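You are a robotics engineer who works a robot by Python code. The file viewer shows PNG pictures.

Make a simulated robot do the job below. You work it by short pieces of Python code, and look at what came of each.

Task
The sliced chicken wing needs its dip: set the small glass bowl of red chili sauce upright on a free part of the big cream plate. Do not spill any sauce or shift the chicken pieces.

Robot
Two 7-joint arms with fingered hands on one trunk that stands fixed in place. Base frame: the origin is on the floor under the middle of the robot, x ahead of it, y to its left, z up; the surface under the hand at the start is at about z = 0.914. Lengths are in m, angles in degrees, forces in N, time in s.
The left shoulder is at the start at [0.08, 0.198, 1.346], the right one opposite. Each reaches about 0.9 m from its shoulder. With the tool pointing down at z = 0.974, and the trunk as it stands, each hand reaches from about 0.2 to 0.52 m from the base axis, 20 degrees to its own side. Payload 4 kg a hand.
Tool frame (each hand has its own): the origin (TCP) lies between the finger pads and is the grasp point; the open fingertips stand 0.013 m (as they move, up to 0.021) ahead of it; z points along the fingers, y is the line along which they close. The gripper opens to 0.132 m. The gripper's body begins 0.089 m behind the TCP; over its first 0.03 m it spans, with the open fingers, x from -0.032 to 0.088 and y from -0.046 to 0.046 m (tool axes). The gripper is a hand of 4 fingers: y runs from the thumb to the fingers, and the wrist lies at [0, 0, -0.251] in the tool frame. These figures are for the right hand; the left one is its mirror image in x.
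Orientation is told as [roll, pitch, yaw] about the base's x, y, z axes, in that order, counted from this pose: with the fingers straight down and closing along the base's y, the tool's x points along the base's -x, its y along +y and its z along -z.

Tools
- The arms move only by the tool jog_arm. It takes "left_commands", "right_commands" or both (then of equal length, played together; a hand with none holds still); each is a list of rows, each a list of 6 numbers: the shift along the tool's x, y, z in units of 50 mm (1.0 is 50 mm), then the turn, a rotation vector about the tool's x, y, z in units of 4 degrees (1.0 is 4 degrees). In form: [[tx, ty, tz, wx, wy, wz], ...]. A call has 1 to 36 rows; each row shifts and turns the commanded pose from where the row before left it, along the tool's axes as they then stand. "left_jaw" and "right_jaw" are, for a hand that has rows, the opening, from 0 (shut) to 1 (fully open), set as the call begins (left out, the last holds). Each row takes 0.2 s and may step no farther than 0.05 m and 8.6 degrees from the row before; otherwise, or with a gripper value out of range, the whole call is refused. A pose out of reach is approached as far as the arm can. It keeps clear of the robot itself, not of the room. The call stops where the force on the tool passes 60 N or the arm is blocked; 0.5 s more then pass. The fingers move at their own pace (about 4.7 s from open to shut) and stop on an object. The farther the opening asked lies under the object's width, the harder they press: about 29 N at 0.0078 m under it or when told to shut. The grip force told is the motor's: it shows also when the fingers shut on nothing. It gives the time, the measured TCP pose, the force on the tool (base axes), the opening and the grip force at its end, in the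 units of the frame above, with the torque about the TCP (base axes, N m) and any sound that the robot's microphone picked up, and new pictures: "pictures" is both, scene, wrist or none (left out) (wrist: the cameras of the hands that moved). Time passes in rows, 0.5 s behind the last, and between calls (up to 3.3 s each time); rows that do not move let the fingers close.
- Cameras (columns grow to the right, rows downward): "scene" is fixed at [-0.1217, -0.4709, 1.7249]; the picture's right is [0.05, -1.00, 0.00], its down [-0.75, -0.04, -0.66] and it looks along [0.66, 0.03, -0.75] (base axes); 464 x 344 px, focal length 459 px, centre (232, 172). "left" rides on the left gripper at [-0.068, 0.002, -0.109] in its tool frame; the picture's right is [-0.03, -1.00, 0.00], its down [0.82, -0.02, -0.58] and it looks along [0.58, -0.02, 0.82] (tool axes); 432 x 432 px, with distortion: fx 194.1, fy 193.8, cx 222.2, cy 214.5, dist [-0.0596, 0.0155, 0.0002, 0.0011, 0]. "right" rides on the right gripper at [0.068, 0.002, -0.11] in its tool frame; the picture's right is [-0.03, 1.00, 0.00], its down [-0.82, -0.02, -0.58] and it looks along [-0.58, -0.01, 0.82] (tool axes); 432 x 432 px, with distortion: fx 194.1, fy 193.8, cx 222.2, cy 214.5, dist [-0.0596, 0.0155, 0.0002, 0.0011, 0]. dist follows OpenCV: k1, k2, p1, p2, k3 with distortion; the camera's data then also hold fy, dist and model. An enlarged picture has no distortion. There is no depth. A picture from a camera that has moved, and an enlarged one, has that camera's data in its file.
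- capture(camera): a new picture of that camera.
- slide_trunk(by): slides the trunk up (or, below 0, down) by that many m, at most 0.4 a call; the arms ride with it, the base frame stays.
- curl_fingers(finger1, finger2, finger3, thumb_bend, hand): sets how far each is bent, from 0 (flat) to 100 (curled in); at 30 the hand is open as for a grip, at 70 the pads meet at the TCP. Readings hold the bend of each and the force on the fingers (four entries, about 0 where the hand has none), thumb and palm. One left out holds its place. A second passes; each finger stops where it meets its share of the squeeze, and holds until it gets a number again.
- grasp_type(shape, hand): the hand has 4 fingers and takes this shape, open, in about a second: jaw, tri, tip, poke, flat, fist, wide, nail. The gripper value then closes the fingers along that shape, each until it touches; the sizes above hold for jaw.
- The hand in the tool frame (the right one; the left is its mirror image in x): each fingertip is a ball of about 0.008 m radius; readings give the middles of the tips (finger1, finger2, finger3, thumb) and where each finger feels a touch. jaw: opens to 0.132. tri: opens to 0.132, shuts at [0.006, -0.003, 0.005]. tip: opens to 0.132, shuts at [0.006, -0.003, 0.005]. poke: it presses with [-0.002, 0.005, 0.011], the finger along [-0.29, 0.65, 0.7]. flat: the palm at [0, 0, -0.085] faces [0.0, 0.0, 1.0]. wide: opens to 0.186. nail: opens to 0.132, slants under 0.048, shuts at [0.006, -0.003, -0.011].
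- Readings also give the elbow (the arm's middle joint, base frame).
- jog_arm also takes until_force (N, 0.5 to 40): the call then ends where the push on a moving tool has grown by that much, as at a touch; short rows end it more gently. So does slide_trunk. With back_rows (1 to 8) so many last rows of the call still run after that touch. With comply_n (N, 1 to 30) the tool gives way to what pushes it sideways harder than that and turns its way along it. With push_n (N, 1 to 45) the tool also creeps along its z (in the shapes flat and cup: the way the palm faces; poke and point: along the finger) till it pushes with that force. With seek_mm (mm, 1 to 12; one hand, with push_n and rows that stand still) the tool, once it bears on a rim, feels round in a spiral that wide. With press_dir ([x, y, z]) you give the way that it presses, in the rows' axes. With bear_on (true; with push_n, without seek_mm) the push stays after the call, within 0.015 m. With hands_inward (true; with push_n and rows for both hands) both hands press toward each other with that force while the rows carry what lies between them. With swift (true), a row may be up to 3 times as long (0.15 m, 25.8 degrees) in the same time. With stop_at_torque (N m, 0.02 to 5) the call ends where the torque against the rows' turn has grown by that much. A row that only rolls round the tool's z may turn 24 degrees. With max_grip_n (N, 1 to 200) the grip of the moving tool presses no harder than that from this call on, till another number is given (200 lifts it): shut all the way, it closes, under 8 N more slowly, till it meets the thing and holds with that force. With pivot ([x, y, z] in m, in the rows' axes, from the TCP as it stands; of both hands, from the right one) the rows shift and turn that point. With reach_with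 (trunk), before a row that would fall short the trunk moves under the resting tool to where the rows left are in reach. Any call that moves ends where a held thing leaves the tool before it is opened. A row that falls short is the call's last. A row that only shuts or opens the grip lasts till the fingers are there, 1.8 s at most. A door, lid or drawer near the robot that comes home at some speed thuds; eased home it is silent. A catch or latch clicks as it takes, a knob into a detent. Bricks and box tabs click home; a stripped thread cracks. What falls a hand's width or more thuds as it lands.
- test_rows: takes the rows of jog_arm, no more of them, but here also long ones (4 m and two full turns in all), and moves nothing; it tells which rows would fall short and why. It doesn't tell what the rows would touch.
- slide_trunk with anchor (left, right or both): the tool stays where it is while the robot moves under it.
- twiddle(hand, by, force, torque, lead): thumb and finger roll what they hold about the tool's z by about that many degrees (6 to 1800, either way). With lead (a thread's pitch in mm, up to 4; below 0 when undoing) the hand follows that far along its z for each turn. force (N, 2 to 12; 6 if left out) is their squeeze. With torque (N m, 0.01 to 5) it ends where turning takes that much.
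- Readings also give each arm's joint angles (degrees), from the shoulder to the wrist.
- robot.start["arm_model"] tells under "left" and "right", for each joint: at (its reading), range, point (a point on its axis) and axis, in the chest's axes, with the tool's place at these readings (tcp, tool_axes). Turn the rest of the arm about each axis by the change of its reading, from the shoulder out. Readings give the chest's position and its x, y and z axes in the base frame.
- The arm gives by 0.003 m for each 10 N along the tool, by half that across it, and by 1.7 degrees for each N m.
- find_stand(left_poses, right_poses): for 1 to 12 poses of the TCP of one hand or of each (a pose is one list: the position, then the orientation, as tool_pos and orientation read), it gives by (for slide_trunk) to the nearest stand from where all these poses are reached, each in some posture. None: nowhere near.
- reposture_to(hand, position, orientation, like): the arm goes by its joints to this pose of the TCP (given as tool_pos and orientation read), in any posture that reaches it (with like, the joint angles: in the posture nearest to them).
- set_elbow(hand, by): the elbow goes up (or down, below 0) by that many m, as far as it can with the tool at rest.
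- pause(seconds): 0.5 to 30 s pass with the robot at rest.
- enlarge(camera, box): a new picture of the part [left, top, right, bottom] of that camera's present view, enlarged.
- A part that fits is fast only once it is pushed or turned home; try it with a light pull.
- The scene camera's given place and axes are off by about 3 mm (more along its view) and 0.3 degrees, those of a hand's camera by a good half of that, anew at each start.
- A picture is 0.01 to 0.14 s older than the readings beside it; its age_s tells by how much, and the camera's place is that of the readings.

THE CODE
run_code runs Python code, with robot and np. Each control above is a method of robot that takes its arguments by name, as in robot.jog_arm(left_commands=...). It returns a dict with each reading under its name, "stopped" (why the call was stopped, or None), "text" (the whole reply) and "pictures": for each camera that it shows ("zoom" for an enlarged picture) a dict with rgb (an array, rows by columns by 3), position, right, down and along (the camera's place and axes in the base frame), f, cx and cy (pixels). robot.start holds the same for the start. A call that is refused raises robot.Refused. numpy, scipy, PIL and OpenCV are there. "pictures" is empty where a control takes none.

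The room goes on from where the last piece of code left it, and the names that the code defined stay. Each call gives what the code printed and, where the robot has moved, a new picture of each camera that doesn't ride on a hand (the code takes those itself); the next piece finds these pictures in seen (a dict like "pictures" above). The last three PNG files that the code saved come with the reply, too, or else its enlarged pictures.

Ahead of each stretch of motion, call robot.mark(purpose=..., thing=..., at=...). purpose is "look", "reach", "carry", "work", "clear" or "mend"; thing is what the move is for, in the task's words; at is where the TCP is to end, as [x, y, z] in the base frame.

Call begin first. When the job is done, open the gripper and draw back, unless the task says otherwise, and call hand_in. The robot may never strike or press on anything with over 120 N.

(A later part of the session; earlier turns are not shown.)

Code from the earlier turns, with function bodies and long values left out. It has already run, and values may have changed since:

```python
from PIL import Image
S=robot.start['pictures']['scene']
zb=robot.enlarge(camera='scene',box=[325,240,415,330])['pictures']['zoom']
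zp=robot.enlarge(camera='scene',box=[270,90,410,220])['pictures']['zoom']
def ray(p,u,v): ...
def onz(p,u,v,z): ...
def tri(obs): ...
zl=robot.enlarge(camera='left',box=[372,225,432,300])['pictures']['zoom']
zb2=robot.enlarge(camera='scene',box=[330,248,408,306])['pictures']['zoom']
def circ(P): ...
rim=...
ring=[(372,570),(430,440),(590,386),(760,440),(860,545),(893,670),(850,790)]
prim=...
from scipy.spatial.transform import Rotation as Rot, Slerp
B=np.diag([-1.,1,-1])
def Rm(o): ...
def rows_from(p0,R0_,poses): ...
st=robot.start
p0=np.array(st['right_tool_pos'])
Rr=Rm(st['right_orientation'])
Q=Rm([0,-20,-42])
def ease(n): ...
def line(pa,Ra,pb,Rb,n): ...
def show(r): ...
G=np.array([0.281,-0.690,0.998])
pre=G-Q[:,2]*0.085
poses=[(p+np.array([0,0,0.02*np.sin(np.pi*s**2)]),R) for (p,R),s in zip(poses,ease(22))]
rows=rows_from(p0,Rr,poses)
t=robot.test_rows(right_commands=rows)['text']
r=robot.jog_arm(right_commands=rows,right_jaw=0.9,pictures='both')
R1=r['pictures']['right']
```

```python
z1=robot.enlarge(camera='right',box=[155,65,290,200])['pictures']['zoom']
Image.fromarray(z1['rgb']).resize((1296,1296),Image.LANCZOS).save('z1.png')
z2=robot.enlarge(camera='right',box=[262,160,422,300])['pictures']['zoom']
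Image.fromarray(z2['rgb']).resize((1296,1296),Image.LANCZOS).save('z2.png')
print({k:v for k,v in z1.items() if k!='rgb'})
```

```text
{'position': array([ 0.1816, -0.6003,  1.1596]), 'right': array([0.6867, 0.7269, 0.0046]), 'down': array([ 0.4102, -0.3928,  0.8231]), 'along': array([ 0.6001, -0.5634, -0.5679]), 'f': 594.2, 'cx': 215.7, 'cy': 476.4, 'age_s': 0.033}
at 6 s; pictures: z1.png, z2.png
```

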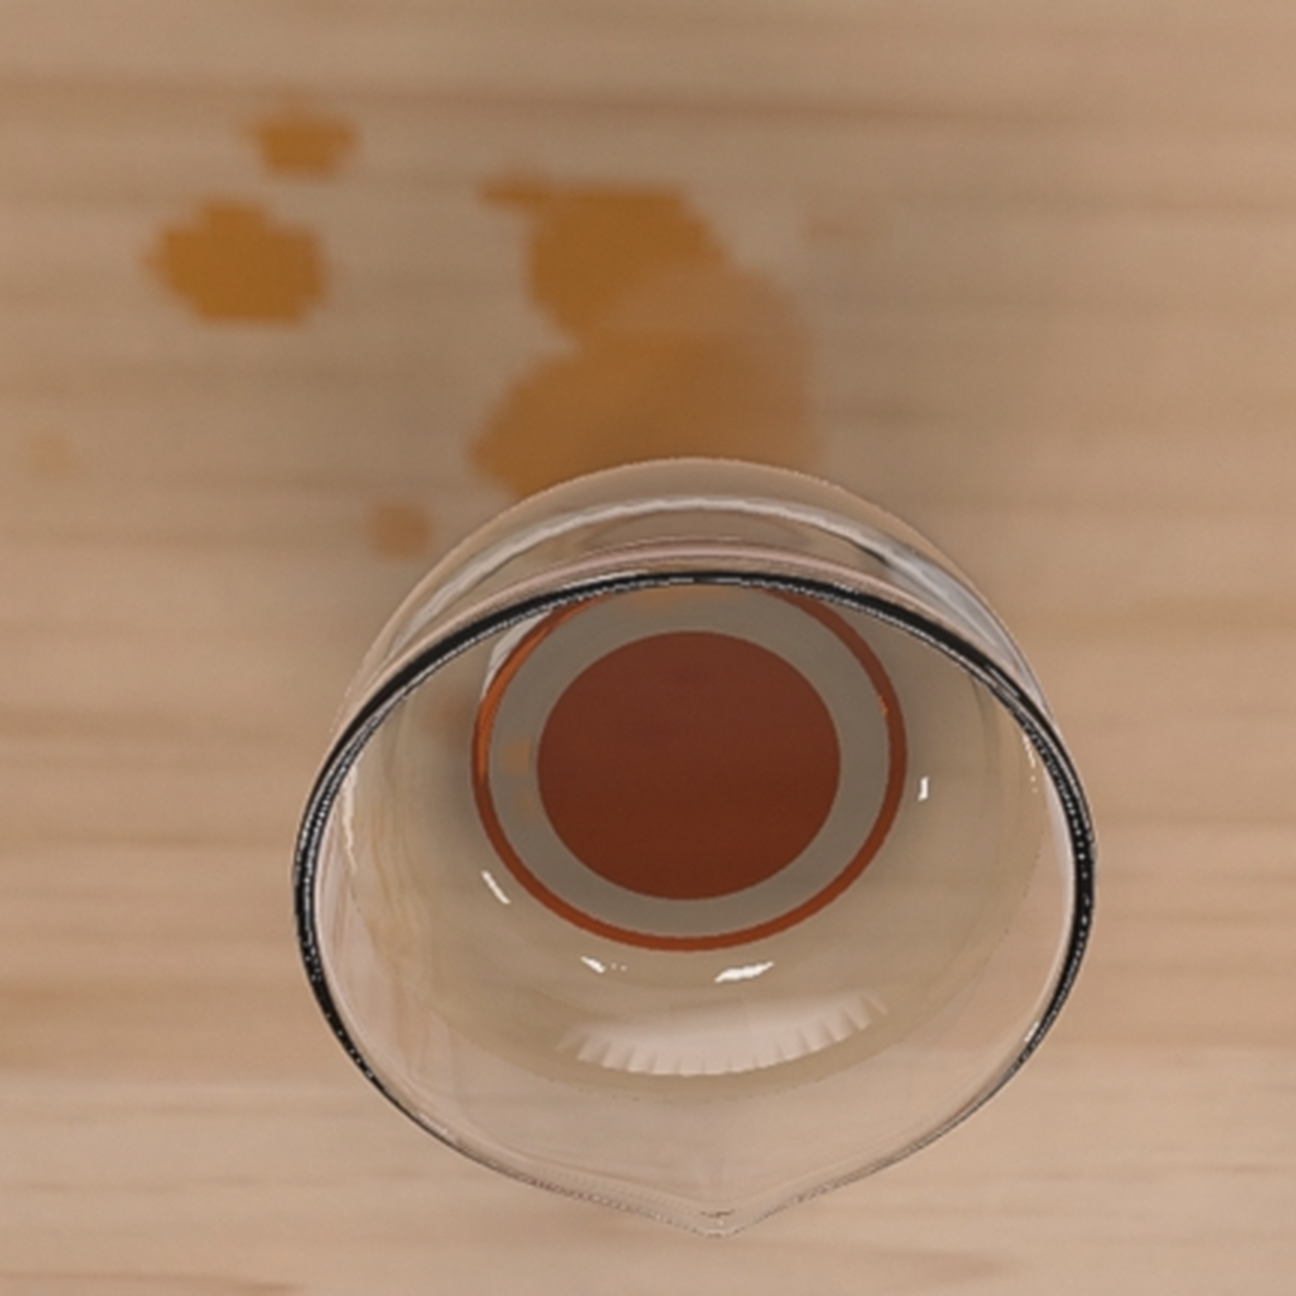

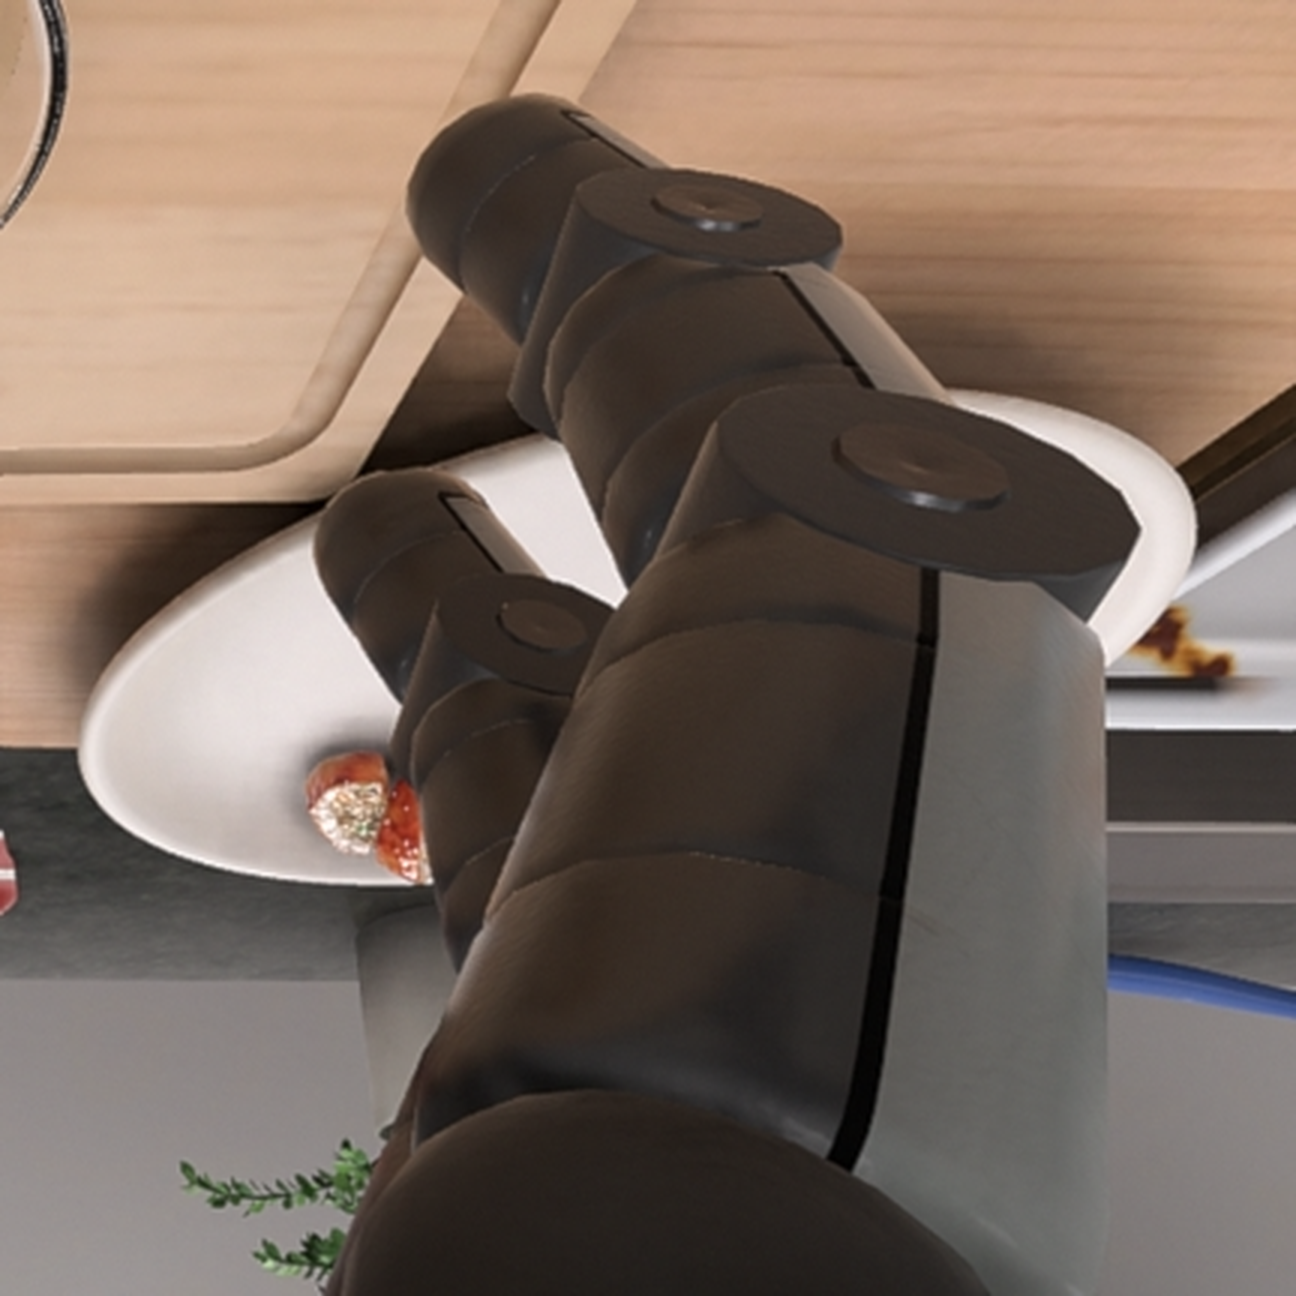

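```python
rim1=[(304,880),(335,770),(420,665),(550,602),(700,578),(850,598),(980,662),(1060,760),(1086,870),(1070,980),(1020,1068),(370,1075),(320,985)]
sauce1=[(538,765),(580,675),(690,631),(795,668),(840,762),(800,855),(690,899),(580,858)]
ring1=[(472,760),(520,885),(690,951),(850,885),(906,755),(860,640),(515,648)]
prim1=[(80,745),(110,665),(200,580),(300,520),(450,460),(530,435),(960,391),(1060,408),(1150,452),(1196,530),(1170,600),(1115,660),(105,812),(200,862),(300,881),(400,885)]
f=lambda p,L,z:circ([onz(p,(u+.5)/3-.5,(v+.5)/3-.5,z) for u,v in L])
def pr(c): return f"({c[0][0]:.4f},{c[0][1]:.4f}) r={c[1]:.4f}"
for z in np.arange(0.95,1.025,0.005):
    print(f"{z:.3f}",'rim',pr(f(zb2,rim,z)),pr(f(z1,rim1,z)),'| ring',pr(f(zb2,ring,z)),pr(f(z1,ring1,z)),'| plate',pr(f(zp,prim,z)),pr(f(z2,prim1,z)))
print(tri([(zb,227,311),(zl,705/2,565/2),(z1,240/3,264/3)]), tri([(zb,198,315),(zl,650/2,570/2),(z1,302/3,143/3)]))
print(tri([(zl,705/2,565/2),(z1,240/3,264/3)]), tri([(zl,650/2,570/2),(z1,302/3,143/3)]))
print('groove corner',tri([(zp,778/3,921/3),(z2,295/3,452/3)]))
print('slice',tri([(zp,932/3,400/3),(z2,350/3,815/3)]))
```

```text
0.950 rim (0.3146,-0.7082) r=0.0457 (0.3160,-0.7164) r=0.0576 | ring (0.2970,-0.6988) r=0.0268 (0.2941,-0.6978) r=0.0294 | plate (0.6364,-0.6849) r=0.1366 (0.6559,-0.6827) r=0.1488
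0.955 rim (0.3118,-0.7067) r=0.0454 (0.3128,-0.7136) r=0.0562 | ring (0.2943,-0.6973) r=0.0267 (0.2914,-0.6955) r=0.0287 | plate (0.6315,-0.6835) r=0.1357 (0.6446,-0.6807) r=0.1452
0.960 rim (0.3090,-0.7052) r=0.0451 (0.3096,-0.7109) r=0.0548 | ring (0.2916,-0.6958) r=0.0265 (0.2887,-0.6931) r=0.0280 | plate (0.6266,-0.6821) r=0.1349 (0.6333,-0.6787) r=0.1417
0.965 rim (0.3062,-0.7036) r=0.0449 (0.3064,-0.7081) r=0.0535 | ring (0.2889,-0.6944) r=0.0263 (0.2860,-0.6908) r=0.0273 | plate (0.6217,-0.6808) r=0.1340 (0.6220,-0.6768) r=0.1381
0.970 rim (0.3034,-0.7021) r=0.0446 (0.3032,-0.7053) r=0.0521 | ring (0.2862,-0.6929) r=0.0261 (0.2833,-0.6885) r=0.0266 | plate (0.6168,-0.6794) r=0.1331 (0.6107,-0.6748) r=0.1346
0.975 rim (0.3006,-0.7006) r=0.0443 (0.3000,-0.7026) r=0.0507 | ring (0.2835,-0.6914) r=0.0260 (0.2807,-0.6862) r=0.0259 | plate (0.6119,-0.6780) r=0.1322 (0.5994,-0.6728) r=0.1310
0.980 rim (0.2977,-0.6990) r=0.0440 (0.2968,-0.6998) r=0.0493 | ring (0.2808,-0.6900) r=0.0258 (0.2780,-0.6838) r=0.0252 | plate (0.6070,-0.6766) r=0.1313 (0.5880,-0.6709) r=0.1275
0.985 rim (0.2949,-0.6975) r=0.0437 (0.2936,-0.6970) r=0.0480 | ring (0.2781,-0.6885) r=0.0256 (0.2753,-0.6815) r=0.0245 | plate (0.6021,-0.6752) r=0.1304 (0.5767,-0.6689) r=0.1239
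0.990 rim (0.2921,-0.6960) r=0.0434 (0.2904,-0.6942) r=0.0466 | ring (0.2754,-0.6870) r=0.0254 (0.2726,-0.6792) r=0.0238 | plate (0.5972,-0.6739) r=0.1296 (0.5654,-0.6669) r=0.1204
0.995 rim (0.2893,-0.6944) r=0.0431 (0.2872,-0.6915) r=0.0452 | ring (0.2727,-0.6855) r=0.0253 (0.2699,-0.6769) r=0.0231 | plate (0.5923,-0.6725) r=0.1287 (0.5541,-0.6650) r=0.1168
1.000 rim (0.2865,-0.6929) r=0.0428 (0.2840,-0.6887) r=0.0439 | ring (0.2700,-0.6841) r=0.0251 (0.2672,-0.6745) r=0.0224 | plate (0.5874,-0.6711) r=0.1278 (0.5428,-0.6630) r=0.1133
1.005 rim (0.2837,-0.6914) r=0.0425 (0.2808,-0.6859) r=0.0425 | ring (0.2673,-0.6826) r=0.0249 (0.2646,-0.6722) r=0.0217 | plate (0.5825,-0.6697) r=0.1269 (0.5315,-0.6611) r=0.1097
1.010 rim (0.2808,-0.6898) r=0.0422 (0.2776,-0.6832) r=0.0411 | ring (0.2646,-0.6811) r=0.0247 (0.2619,-0.6699) r=0.0210 | plate (0.5777,-0.6683) r=0.1260 (0.5202,-0.6591) r=0.1062
1.015 rim (0.2780,-0.6883) r=0.0419 (0.2743,-0.6804) r=0.0397 | ring (0.2619,-0.6797) r=0.0246 (0.2592,-0.6676) r=0.0203 | plate (0.5728,-0.6670) r=0.1252 (0.5088,-0.6571) r=0.1026
1.020 rim (0.2752,-0.6868) r=0.0416 (0.2711,-0.6776) r=0.0384 | ring (0.2592,-0.6782) r=0.0244 (0.2565,-0.6652) r=0.0196 | plate (0.5679,-0.6656) r=0.1243 (0.4975,-0.6552) r=0.0991
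(array([ 0.211 , -0.6833,  0.9716]), [0.0043, 0.0022, 0.0026]) (array([ 0.2088, -0.6706,  0.9718]), [0.0038, 0.0021, 0.0023])
(array([ 0.2111, -0.6801,  0.9722]), [0.0003, 0.0003]) (array([ 0.2089, -0.6677,  0.9723]), [0.0004, 0.0004])
groove corner (array([ 0.4696, -0.6876,  0.9564]), [0.0034, 0.0034])
slice (array([ 0.6599, -0.7568,  0.9637]), [0.0013, 0.0013])
at 6 s; pictures: none, as the robot has not moved
```

```python
sil=[(695,457),(600,470),(520,498),(450,548),(400,605),(365,660),(345,700),(790,468),(850,492),(920,535),(980,592),(1020,650),(1042,692)]
c=np.array([0.2808,-0.686])
for z in np.arange(0.96,1.008,0.003):
    d=[np.linalg.norm(onz(z1,u/3-.33,v/3-.33,z)[:2]-c) for u,v in sil]
    print(round(z,3),round(min(d),4),int(np.argmin(d)))
# board height by scale: groove corners in both views
for z in(0.955,0.96,0.965,0.97,0.975):
    a=onz(S,1056/3,617/3,z);b=onz(S,1388/3,855/3,z)
    a2=onz(R1,757/2.5,511/2.5,z);b2=onz(R1,379/2.5,518/2.5,z)
    print(z,np.linalg.norm(a-b).round(4),np.linalg.norm(a2-b2).round(4),(a-a2).round(4),(b-b2).round(4),(onz(zb,227,311,z)-onz(z1,80,88,z)).round(4))
```

```text
0.96 0.0303 0
0.963 0.0318 0
0.966 0.0333 0
0.969 0.0348 0
0.972 0.0363 0
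0.975 0.0378 8
0.978 0.039 9
0.981 0.0401 9
0.984 0.0409 10
0.987 0.0415 11
0.99 0.0419 12
0.993 0.0423 12
0.996 0.0428 12
0.999 0.0434 12
1.002 0.0441 12
1.005 0.0448 12
1.008 0.0456 12
0.955 0.2502 0.2657 [-0.001  -0.0147  0.    ] [0.0029 0.0029 0.    ] [ 0.0061 -0.0048  0.    ]
0.96 0.2485 0.2592 [ 0.0023 -0.0152  0.    ] [ 0.003  -0.0012  0.    ] [ 0.0047 -0.0054  0.    ]
0.965 0.2469 0.2527 [ 0.0055 -0.0157  0.    ] [ 0.003  -0.0054  0.    ] [ 0.0032 -0.0061  0.    ]
0.97 0.2453 0.2463 [ 0.0088 -0.0162  0.    ] [ 0.0031 -0.0095  0.    ] [ 0.0018 -0.0068  0.    ]
0.975 0.2437 0.2398 [ 0.012  -0.0167  0.    ] [ 0.0031 -0.0137  0.    ] [ 0.0004 -0.0075  0.    ]
at 6 s; pictures: none, as the robot has not moved
```

```python
def cur(r): return np.array(r['right_tool_pos']),Rm(r['right_orientation'])
G=np.array([0.2812,-0.6865,0.9915])-0.0055*Q[:,2]
p,Rc=cur(r)
robot.mark(purpose='reach',thing='small glass bowl of red chili sauce',at=G.tolist())
r=robot.jog_arm(right_commands=rows_from(p,Rc,line(p,Rc,G,Q,10)),right_jaw=0.78,pictures='both');show(r);print(G)
R2=r['pictures']['right'];Image.fromarray(R2['rgb']).resize((1080,1080),Image.LANCZOS).save('r2.png')
p,Rc=cur(r);print([(p+Rc@np.array(t)).round(4) for t in r['right_fingertips']])
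```

```text
stopped None
clock 7.8
right_tool_pos [0.278, -0.6862, 0.9959]
right_orientation [0.2, -20.0, -42.1]
right_ft_force [0.0, 0.6, -0.2]
right_ft_torque [0.0, -0.01, 0.01]
right_gripper_width 0.1014
right_grip_force 0.1
right_bend [39.0, 39.0, 39.0, 40.0]
right_finger forces [0.1, 0.1, 0.0, 0.0, 0.0, 0.0]
right_fingertips [[0.018, 0.0594, 0.0048], [-0.018, 0.0601, 0.0047], [-0.0178, -0.0603, 0.0045], [0.018, -0.0589, 0.005]]
right_joint angles [72.8, 2.0, 54.9, 62.5, 145.4, 127.2, 17.8]
right_elbow [0.1309, -0.3565, 1.1169]
chest position [0.0033, -0.0024, 1.3459]
left_tool_pos [0.5701, -0.0956, 1.1935]
[ 0.27980206 -0.68524129  0.99666831]
[array([ 0.3064, -0.6318,  0.9854]), array([ 0.332 , -0.654 ,  0.9978]), array([ 0.2512, -0.7432,  0.9976]), array([ 0.2273, -0.7197,  0.9849])]
at 8 s; pictures: scene, r2.png
```

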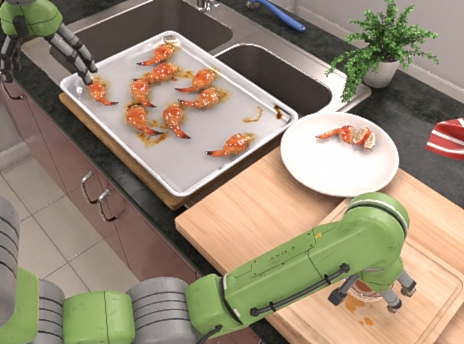

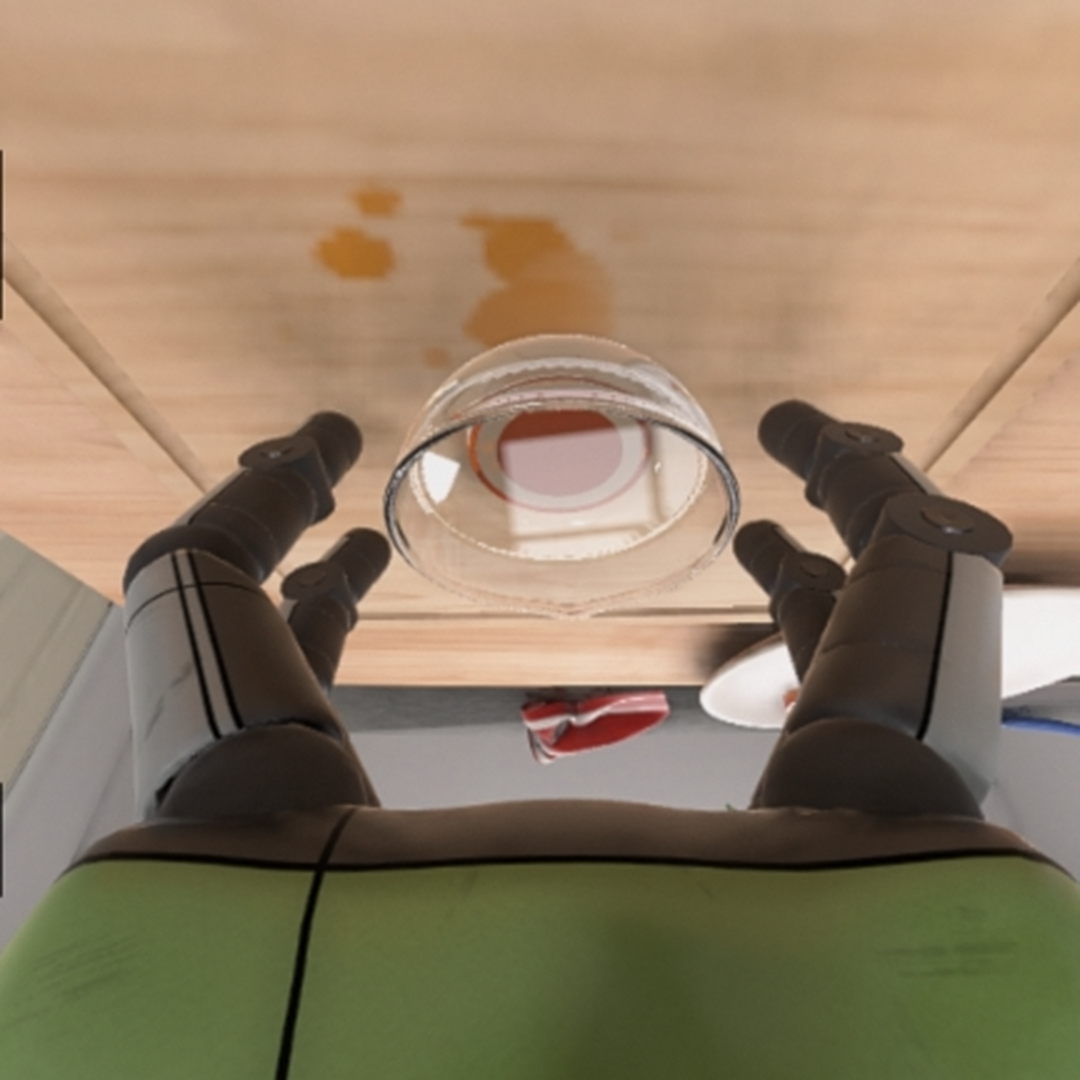

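```python
print(tri([(R2,357/2.5-.3,254/2.5-.3),(z1,240/3-.33,264/3-.33)]), tri([(R2,377/2.5-.3,201/2.5-.3),(z1,302/3-.33,143/3-.33)]),tri([(R2,436/2.5-.3,357/2.5-.3),(z1,400/3-.33,530/3-.33)]))
rim2=[(388,510),(410,460),(470,420),(560,401),(650,413),(710,450),(738,505),(715,560),(410,565)]
for z in(0.995,1.0,1.005,1.01):
    print(z,pr(circ([onz(R2,u/2.5-.3,v/2.5-.3,z) for u,v in rim2])),pr(f(z1,rim1,z)))
```

```text
(array([ 0.2136, -0.6872,  0.956 ]), [0.0001, 0.0001]) (array([ 0.211 , -0.6733,  0.9571]), [0.0004, 0.0004]) (array([ 0.2428, -0.696 ,  0.9577]), [0.0002, 0.0002])
0.995 (0.2932,-0.6951) r=0.0500 (0.2872,-0.6915) r=0.0452
1.0 (0.2878,-0.6903) r=0.0470 (0.2840,-0.6887) r=0.0439
1.005 (0.2825,-0.6854) r=0.0439 (0.2808,-0.6859) r=0.0425
1.01 (0.2771,-0.6806) r=0.0408 (0.2776,-0.6832) r=0.0411
at 8 s; pictures: none, as the robot has not moved
```

```python
robot.mark(purpose='reach',thing='small glass bowl of red chili sauce',at=G.tolist())
r=robot.jog_arm(right_commands=[[0]*6]*2,right_jaw=0.0,max_grip_n=10,pictures='both');show(r)
R3=r['pictures']['right'];Image.fromarray(R3['rgb']).resize((1080,1080),Image.LANCZOS).save('r3.png');print(r['text'])
```

```text
stopped None
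clock 10.2
right_tool_pos [0.278, -0.686, 0.996]
right_orientation [0.2, -20.0, -42.1]
right_ft_force [0.8, 0.3, -0.2]
right_ft_torque [0.04, 0.02, -0.01]
right_gripper_width 0.067
right_grip_force 10.4
right_bend [50.0, 51.0, 51.0, 48.0]
right_finger forces [8.5, 8.4, 7.6, 0.0, 8.2, 0.1]
right_fingertips [[0.0178, 0.0409, 0.0044], [-0.019, 0.0391, 0.0043], [-0.0182, -0.0398, 0.0046], [0.0185, -0.0427, 0.0046]]
right_joint angles [72.8, 1.9, 54.9, 62.5, 145.4, 127.1, 17.8]
right_elbow [0.1309, -0.3565, 1.1169]
chest position [0.0033, -0.0024, 1.3459]
left_tool_pos [0.5701, -0.0956, 1.1935]
clock: 10.2
left_tool_pos: [0.5701, -0.0956, 1.1935]
left_orientation: [0.2, 0.2, -0.1]
left_ft_force: [0.0, 0.0, 0.0]
left_mean force: [0.01, -0.12, 0.12]
left_ft_torque: [-0.02, 0.01, 0.02]
left_gripper_width: 0.1321
left_grip_force: 0.1
left_shape: jaw
left_bend: [30.0, 30.0, 30.0, 30.0]
left_finger forces: [0.1, 0.1, 0.1, 0.1, 0.0, 0.0]
left_fingertips: [[-0.0176, 0.074, 0.0047], [0.0179, 0.0743, 0.0052], [0.0179, -0.0729, 0.005], [-0.0177, -0.0738, 0.0048]]
left_joint angles: [-30.6, 53.5, 56.5, 7.5, 108.0, 161.6, -131.4]
left_elbow: [0.3217, 0.0534, 1.3338]
right_tool_pos: [0.278, -0.686, 0.996]
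right_orientation: [0.2, -20.0, -42.1]
right_ft_force: [0.8, 0.3, -0.2]
right_mean force: [0.31, 0.23, 0.07]
right_ft_torque: [0.04, 0.02, -0.01]
right_gripper_width: 0.067
right_grip_force: 10.4
right_shape: jaw
right_bend: [50.0, 51.0, 51.0, 48.0]
right_finger forces: [8.5, 8.4, 7.6, 0.0, 8.2, 0.1]
right_fingertips: [[0.0178, 0.0409, 0.0044], [-0.019, 0.0391, 0.0043], [-0.0182, -0.0398, 0.0046], [0.0185, -0.0427, 0.0046]]
right_touch: [[0.0165, 0.035, 0.005], [-0.0171, 0.0345, 0.0028], [-0.0167, -0.0359, 0.0033], [0.0166, -0.0377, 0.0056]]
right_joint angles: [72.8, 1.9, 54.9, 62.5, 145.4, 127.1, 17.8]
right_elbow: [0.1309, -0.3565, 1.1169]
right joints allow a turn about the tool's z of: [160.0, -200.0]
trunk travel left (down, up): [-0.756, 0.084]
chest position: [0.0033, -0.0024, 1.3459]
chest axes: [[1.0, 0.0, -0.0022], [0.0, 1.0, 0.0022], [0.0022, -0.0022, 1.0]]
at 10 s; pictures: scene, r3.png
```

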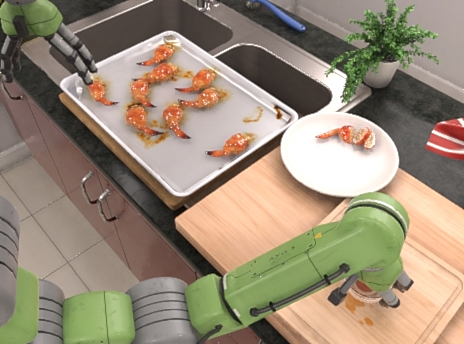

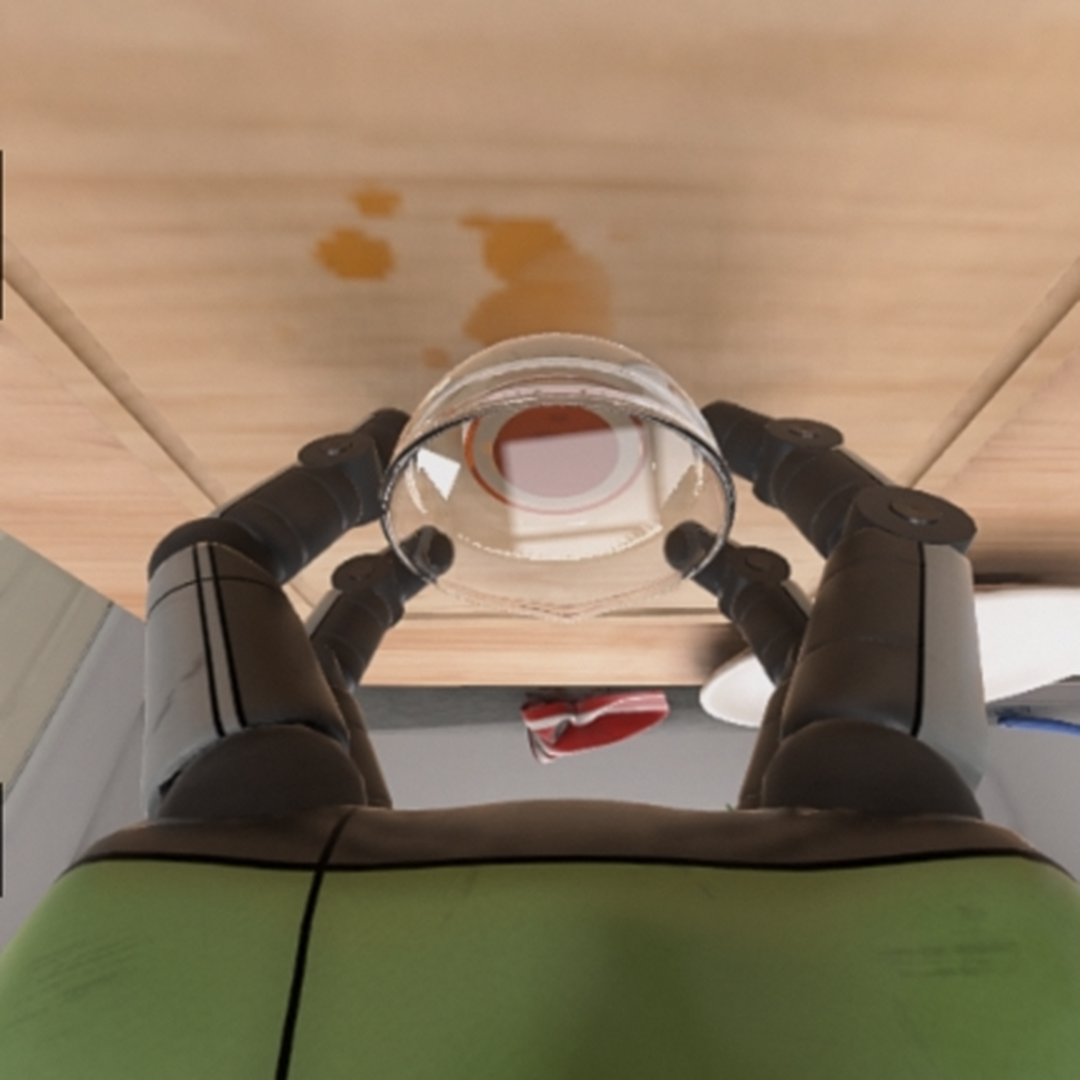

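```python
p,Rc=cur(r);Rg=Rc.copy();pg=p.copy()
P3=np.array([0.576,-0.670,1.015]);P1=p+[0,0,0.085];P2=P3+[0,0,0.05]
poses=[((1-s)**3*p+3*(1-s)**2*s*P1+3*(1-s)*s*s*P2+s**3*P3,Rg) for s in ease(28)]
rows=rows_from(p,Rc,poses)
t=robot.test_rows(right_commands=rows+rows_from(P3,Rg,[(P3-[0,0,0.045],Rg)]))['text'];print(t)
assert 'every row is in reach' in t
robot.mark(purpose='carry',thing='small glass bowl of red chili sauce',at=[0.576,-0.670,0.982])
r=robot.jog_arm(right_commands=rows,pictures='both');show(r)
R4=r['pictures']['right'];Image.fromarray(R4['rgb']).resize((1080,1080),Image.LANCZOS).save('r4.png')
zq=robot.enlarge(camera='scene',box=[270,90,410,220])['pictures']['zoom'];Image.fromarray(zq['rgb']).resize((1392,1032),Image.LANCZOS).save('zq.png')
```

```text
every row is in reach
right fingertips at the last pose, as now bent (base frame): [[0.595, -0.63, 0.96], [0.618, -0.654, 0.972], [0.565, -0.713, 0.972], [0.537, -0.692, 0.959]]
stopped None
clock 16.6
right_tool_pos [0.5777, -0.672, 1.0172]
right_orientation [0.1, -20.0, -42.0]
right_ft_force [-0.3, 0.0, -0.8]
right_ft_torque [0.03, -0.04, -0.03]
right_gripper_width 0.067
right_grip_force 9.7
right_bend [50.0, 51.0, 51.0, 48.0]
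right_finger forces [8.5, 8.5, 7.7, 0.0, 8.4, 0.1]
right_fingertips [[0.0178, 0.0409, 0.0044], [-0.019, 0.0391, 0.0043], [-0.0182, -0.0398, 0.0046], [0.0185, -0.0427, 0.0046]]
right_joint angles [43.9, 47.1, 21.9, 37.0, 148.4, 103.6, 55.8]
right_elbow [0.2892, -0.399, 1.2045]
chest position [0.0046, -0.0037, 1.3459]
left_tool_pos [0.5704, -0.0959, 1.1935]
at 17 s; pictures: scene, r4.png, zq.png
```

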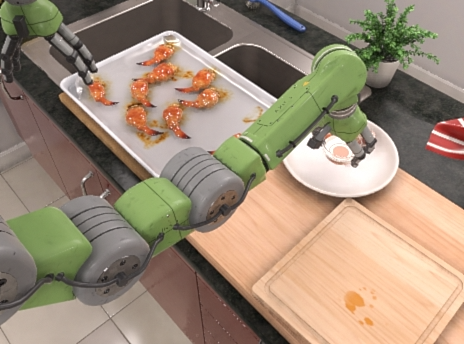

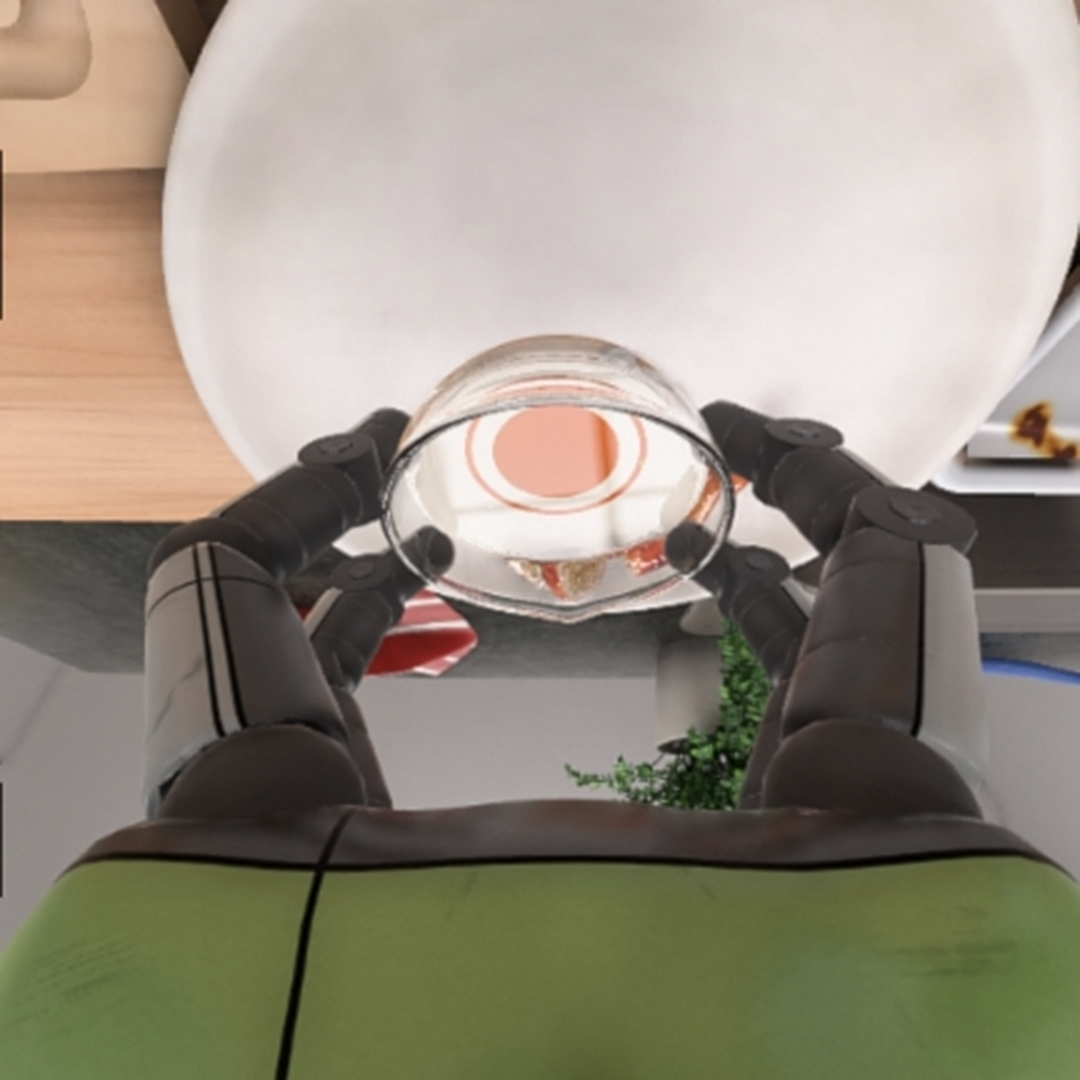

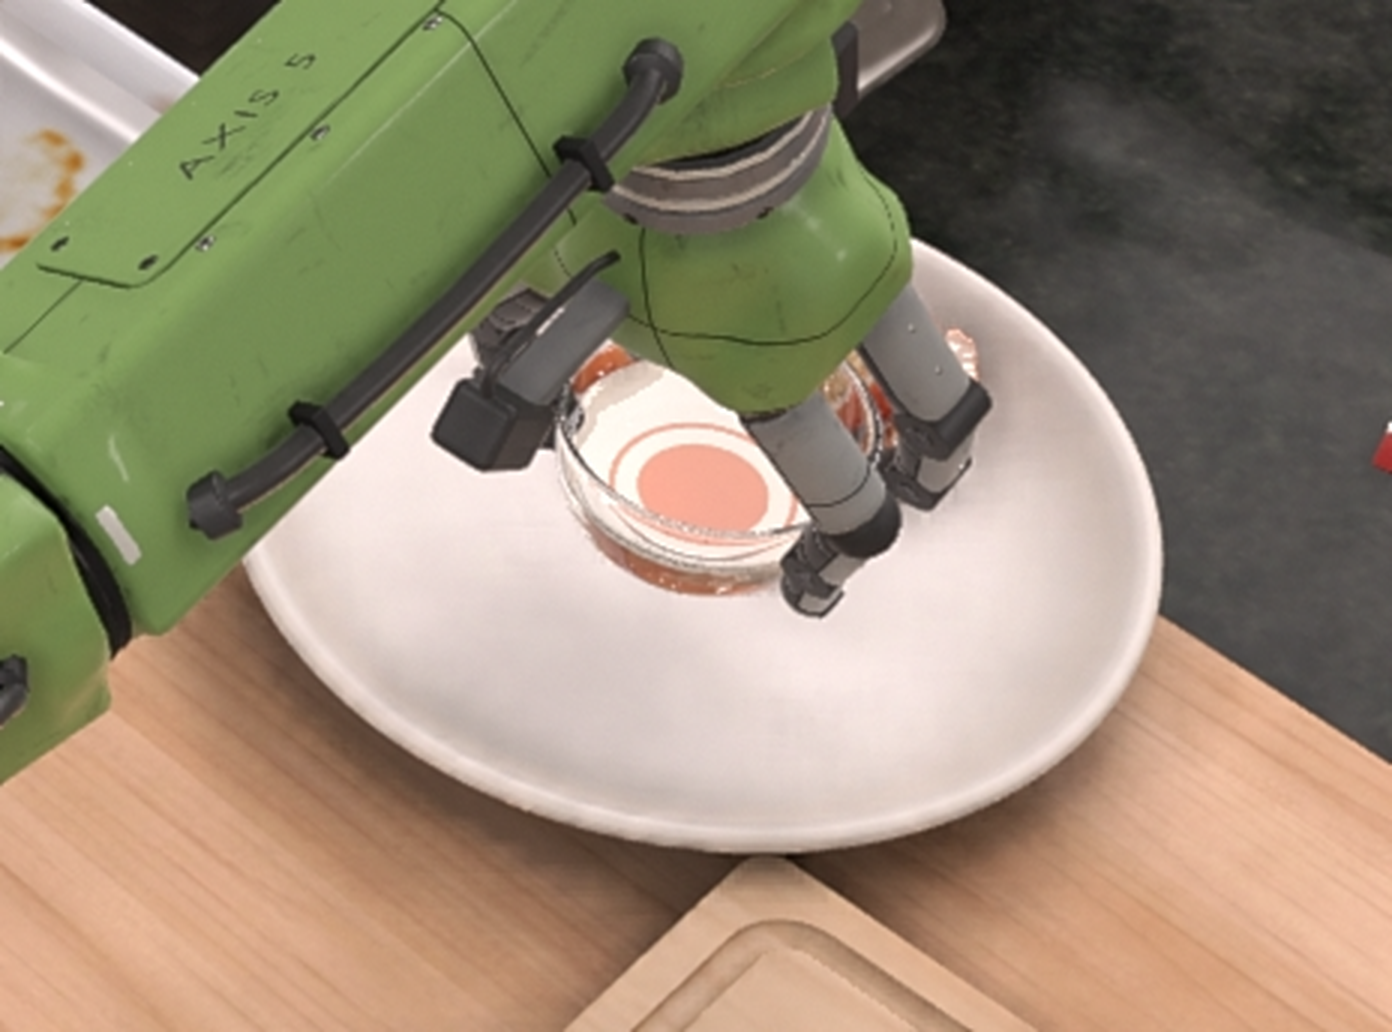

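```python
pr4=[(226,0),(190,75),(163,200),(175,340),(215,425),(255,478),(345,553),(660,606),(705,598),(800,565),(925,485),(1000,400),(1060,295)]
for z in(0.96,0.965,0.97,0.975): print(z,pr(circ([onz(R4,u/2.5-.3,v/2.5-.3,z) for u,v in pr4])),pr(f(zp,prim,z)))
p,Rc=cur(r);bc=p+Rc@[0,0,0.005];print('bowl',bc)
tips=[p+Rc@np.array([x,y,0.005]) for x in(-.018,.018) for y in(-.058,.058)]
for n,(u,v) in dict(tip=(500,373),wingmid=(580,388),w=(700,380),a=(780,430),b=(835,442),c=(890,465)).items():
    X=onz(zp,u/3,v/3,0.96);print(n,X.round(3),np.linalg.norm((X-bc)[:2]).round(3),min(np.linalg.norm((X-t)[:2]) for t in tips).round(3))
print('groove',tri([(zp,778/3,921/3),(z2,295/3,452/3),(R4,80/2.5,85/2.5)]))
```

```text
0.96 (0.6162,-0.6810) r=0.1466 (0.6266,-0.6821) r=0.1349
0.965 (0.6120,-0.6781) r=0.1412 (0.6217,-0.6808) r=0.1340
0.97 (0.6079,-0.6751) r=0.1358 (0.6168,-0.6794) r=0.1331
0.975 (0.6038,-0.6722) r=0.1304 (0.6119,-0.6780) r=0.1322
bowl [ 0.57897669 -0.67313779  1.01250154]
tip [ 0.669 -0.632  0.96 ] 0.099 0.04
wingmid [ 0.664 -0.655  0.96 ] 0.087 0.036
w [ 0.669 -0.692  0.96 ] 0.092 0.063
a [ 0.649 -0.713  0.96 ] 0.08 0.074
b [ 0.645 -0.728  0.96 ] 0.086 0.088
c [ 0.636 -0.743  0.96 ] 0.09 0.084
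groove (array([ 0.4579, -0.6846,  0.9681]), [0.0033, 0.0051, 0.002])
at 17 s; pictures: none, as the robot has not moved
```

```python
steps=[0.003]+[0.0045]*4+[0.003]+[0.0015]*20
zs=np.cumsum(steps)
poses=[(p+np.array([-0.003*min(1,d/0.021),0,-d]),Rc) for d in zs]
robot.mark(purpose='carry',thing='small glass bowl of red chili sauce',at=[0.575,-0.672,0.983])
r=robot.jog_arm(right_commands=rows_from(p,Rc,poses),until_force=2.0,pictures='both');show(r);print([l for l in r['text'].split('\n') if 'sound' in l or 'mean' in l or 'touch' in l])
R5=r['pictures']['right'];Image.fromarray(R5['rgb']).resize((1080,1080),Image.LANCZOS).save('r5.png')
zq=robot.enlarge(camera='scene',box=[270,90,410,220])['pictures']['zoom'];Image.fromarray(zq['rgb']).resize((1392,1032),Image.LANCZOS).save('zq.png')
```

```text
stopped stopped in row 11 (right hand): the force on the tool changed by as much as was asked; the commanded pose now lies on the row's line, as far along as the tool got
clock 19.4
right_tool_pos [0.5738, -0.6697, 0.9885]
right_orientation [0.2, -20.0, -42.2]
right_ft_force [-0.8, 0.6, -1.5]
right_ft_torque [0.04, -0.01, -0.02]
right_gripper_width 0.067
right_grip_force 9.9
right_bend [50.0, 51.0, 51.0, 48.0]
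right_finger forces [8.8, 8.6, 8.2, 0.0, 9.4, 0.0]
right_fingertips [[0.0178, 0.0409, 0.0044], [-0.019, 0.0391, 0.0043], [-0.0182, -0.0398, 0.0046], [0.0176, -0.0427, 0.005]]
right_joint angles [44.1, 46.1, 19.6, 37.4, 150.3, 99.7, 57.3]
right_elbow [0.2859, -0.3992, 1.1928]
chest position [0.0044, -0.0035, 1.3459]
left_tool_pos [0.5703, -0.0958, 1.1936]
['right_touch: [[0.0167, 0.0362, 0.0057], [-0.0171, 0.0338, 0.0026], [-0.0161, -0.0364, 0.0029], [0.0157, -0.0383, 0.0053]]']
at 19 s; pictures: scene, r5.png, zq.png
```

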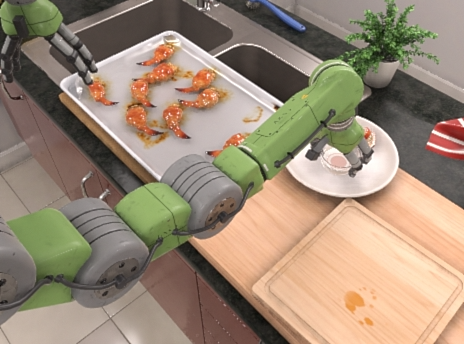

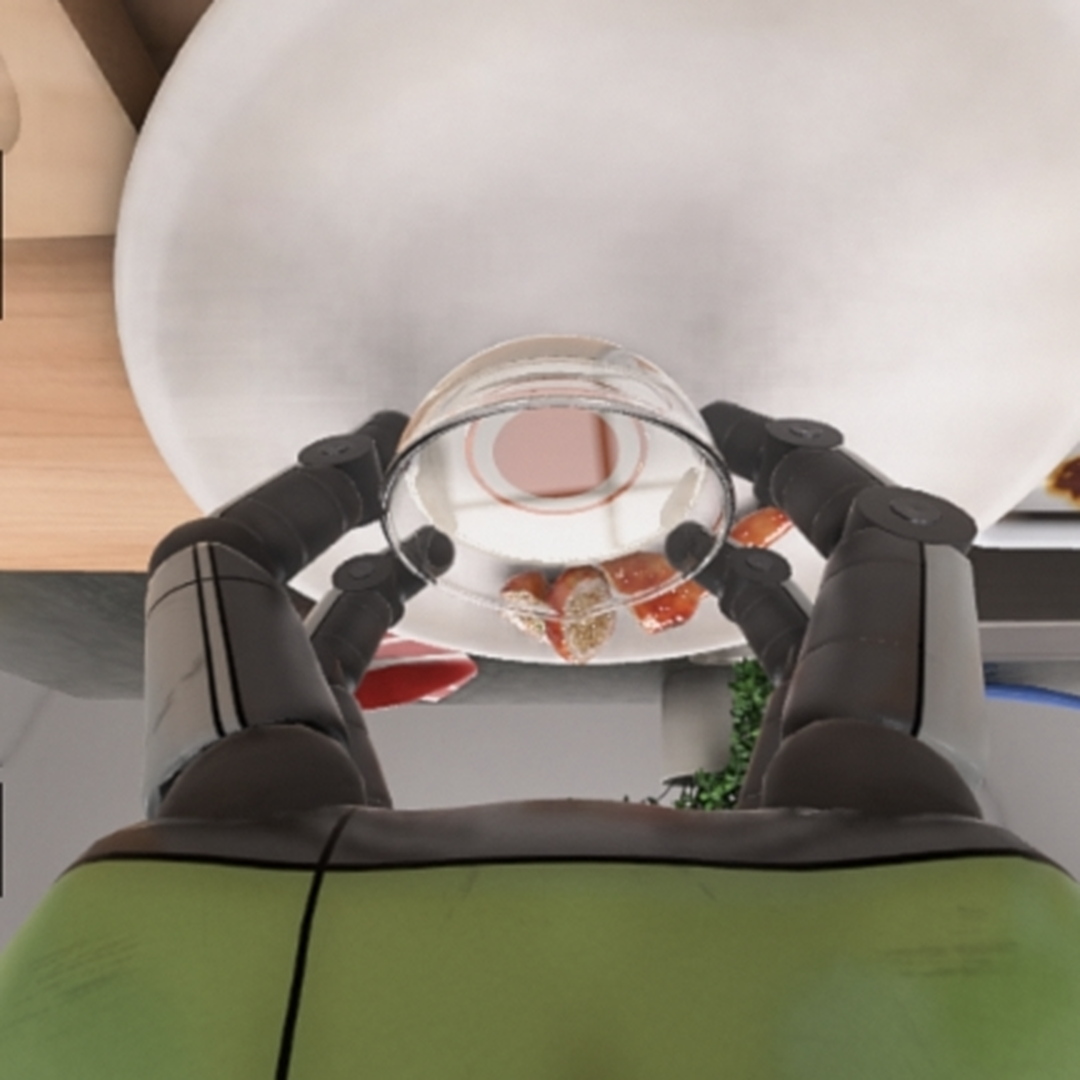

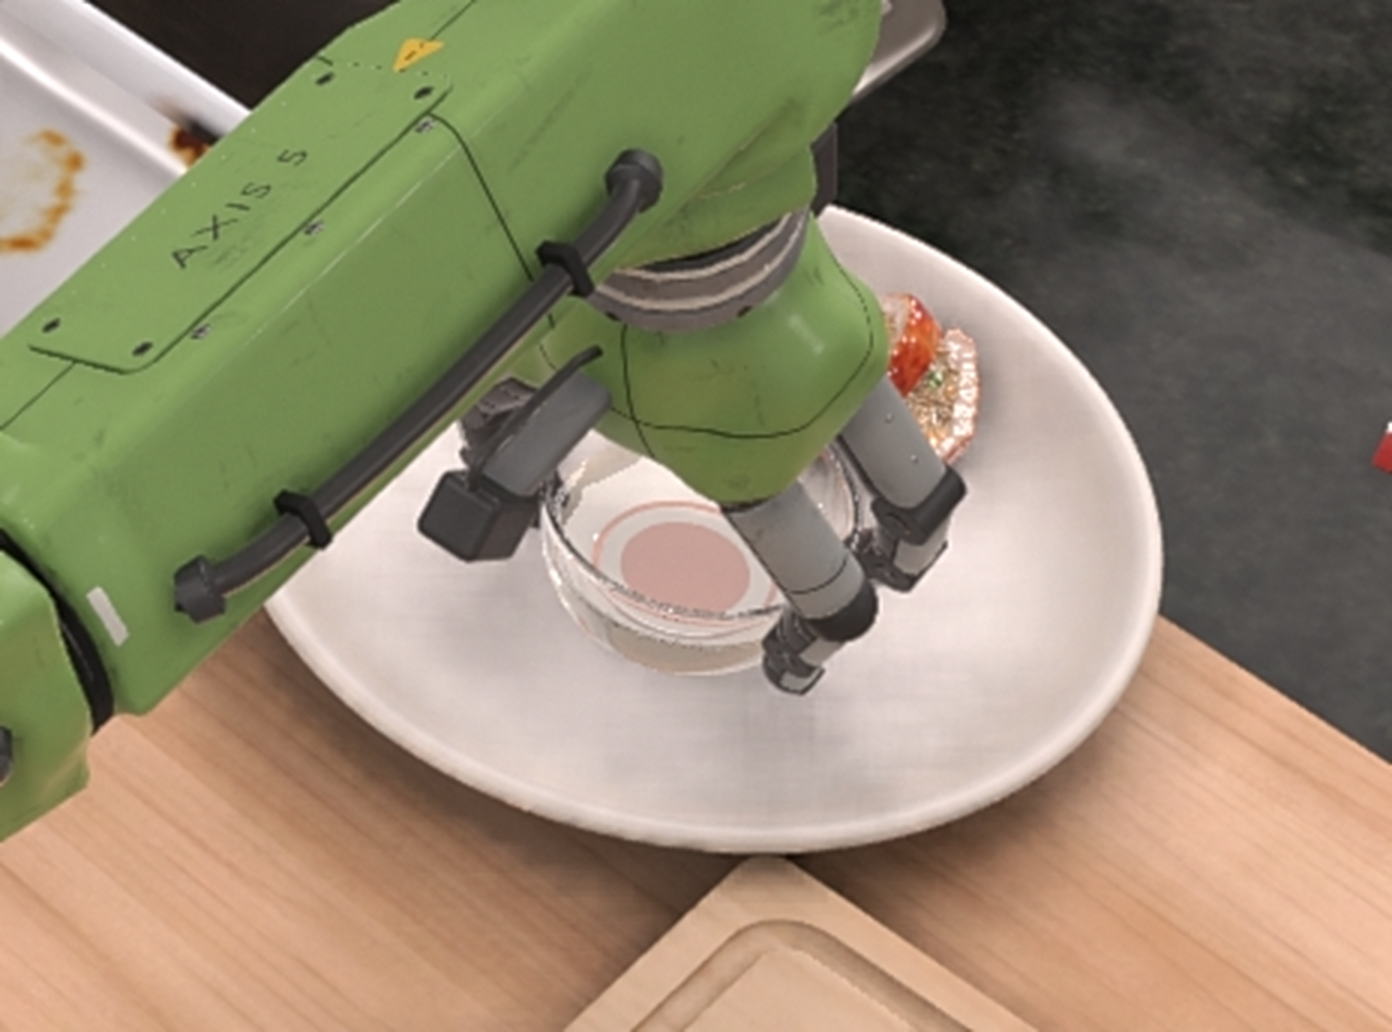

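```python
r=robot.pause(seconds=0.6);print([l for l in r['text'].split('\n') if l.startswith('right')])
```

```text
['right_tool_pos: [0.5739, -0.6698, 0.9885]', 'right_orientation: [0.3, -19.9, -42.1]', 'right_ft_force: [-0.6, 1.1, -0.8]', 'right_mean force: [-0.26, 0.34, -0.44]', 'right_ft_torque: [0.01, 0.05, -0.02]', 'right_gripper_width: 0.067', 'right_grip_force: 10.2', 'right_shape: jaw', 'right_bend: [50.0, 51.0, 51.0, 48.0]', 'right_finger forces: [8.7, 8.6, 8.2, 0.1, 9.4, 0.0]', 'right_fingertips: [[0.0178, 0.0409, 0.0044], [-0.019, 0.0391, 0.0043], [-0.0182, -0.0398, 0.0046], [0.0176, -0.0427, 0.005]]', 'right_touch: [[0.0174, 0.0359, 0.0051], [-0.0166, 0.0341, 0.0037], [-0.0166, -0.0361, 0.003], [0.0161, -0.0388, 0.0051]]', 'right_joint angles: [44.1, 46.1, 19.6, 37.4, 150.3, 99.7, 57.3]', 'right_elbow: [0.2859, -0.3992, 1.1928]']
at 20 s; pictures: scene
```

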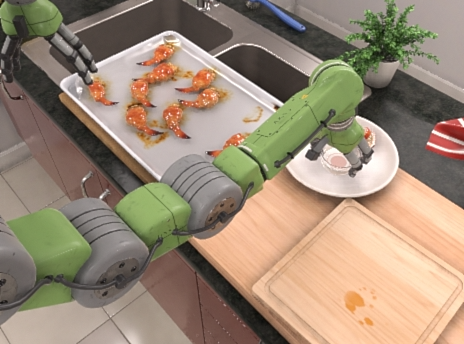

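```python
p,Rc=cur(r)
poses=[(p+np.array([0,0,-0.0006*(i+1)]),Rc) for i in range(14)]
r=robot.jog_arm(right_commands=rows_from(p,Rc,poses),until_force=2.5,pictures='wrist');show(r);print([l for l in r['text'].split('\n') if 'sound' in l or 'mean' in l or 'touch' in l])
```

```text
stopped stopped in row 6 (right hand): the force on the tool changed by as much as was asked; the commanded pose now lies on the row's line, as far along as the tool got
clock 21.7
right_tool_pos [0.5752, -0.6692, 0.9877]
right_orientation [0.3, -19.9, -42.0]
right_ft_force [-0.2, 0.0, -1.0]
right_ft_torque [0.0, 0.06, 0.01]
right_gripper_width 0.067
right_grip_force 9.7
right_bend [50.0, 51.0, 51.0, 48.0]
right_finger forces [8.6, 8.6, 8.4, 0.0, 9.5, 0.1]
right_fingertips [[0.0178, 0.0409, 0.0044], [-0.019, 0.0391, 0.0043], [-0.0182, -0.0398, 0.0046], [0.0176, -0.0427, 0.005]]
right_joint angles [44.0, 46.2, 19.5, 37.3, 150.2, 99.6, 57.4]
right_elbow [0.2878, -0.3987, 1.1932]
chest position [0.0043, -0.0035, 1.3459]
left_tool_pos [0.5704, -0.0957, 1.1937]
['right_touch: [[0.0167, 0.0364, 0.0051], [-0.0165, 0.0341, 0.0035], [-0.0161, -0.0369, 0.0029], [0.0153, -0.0391, 0.0057]]']
at 22 s; pictures: scene
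```

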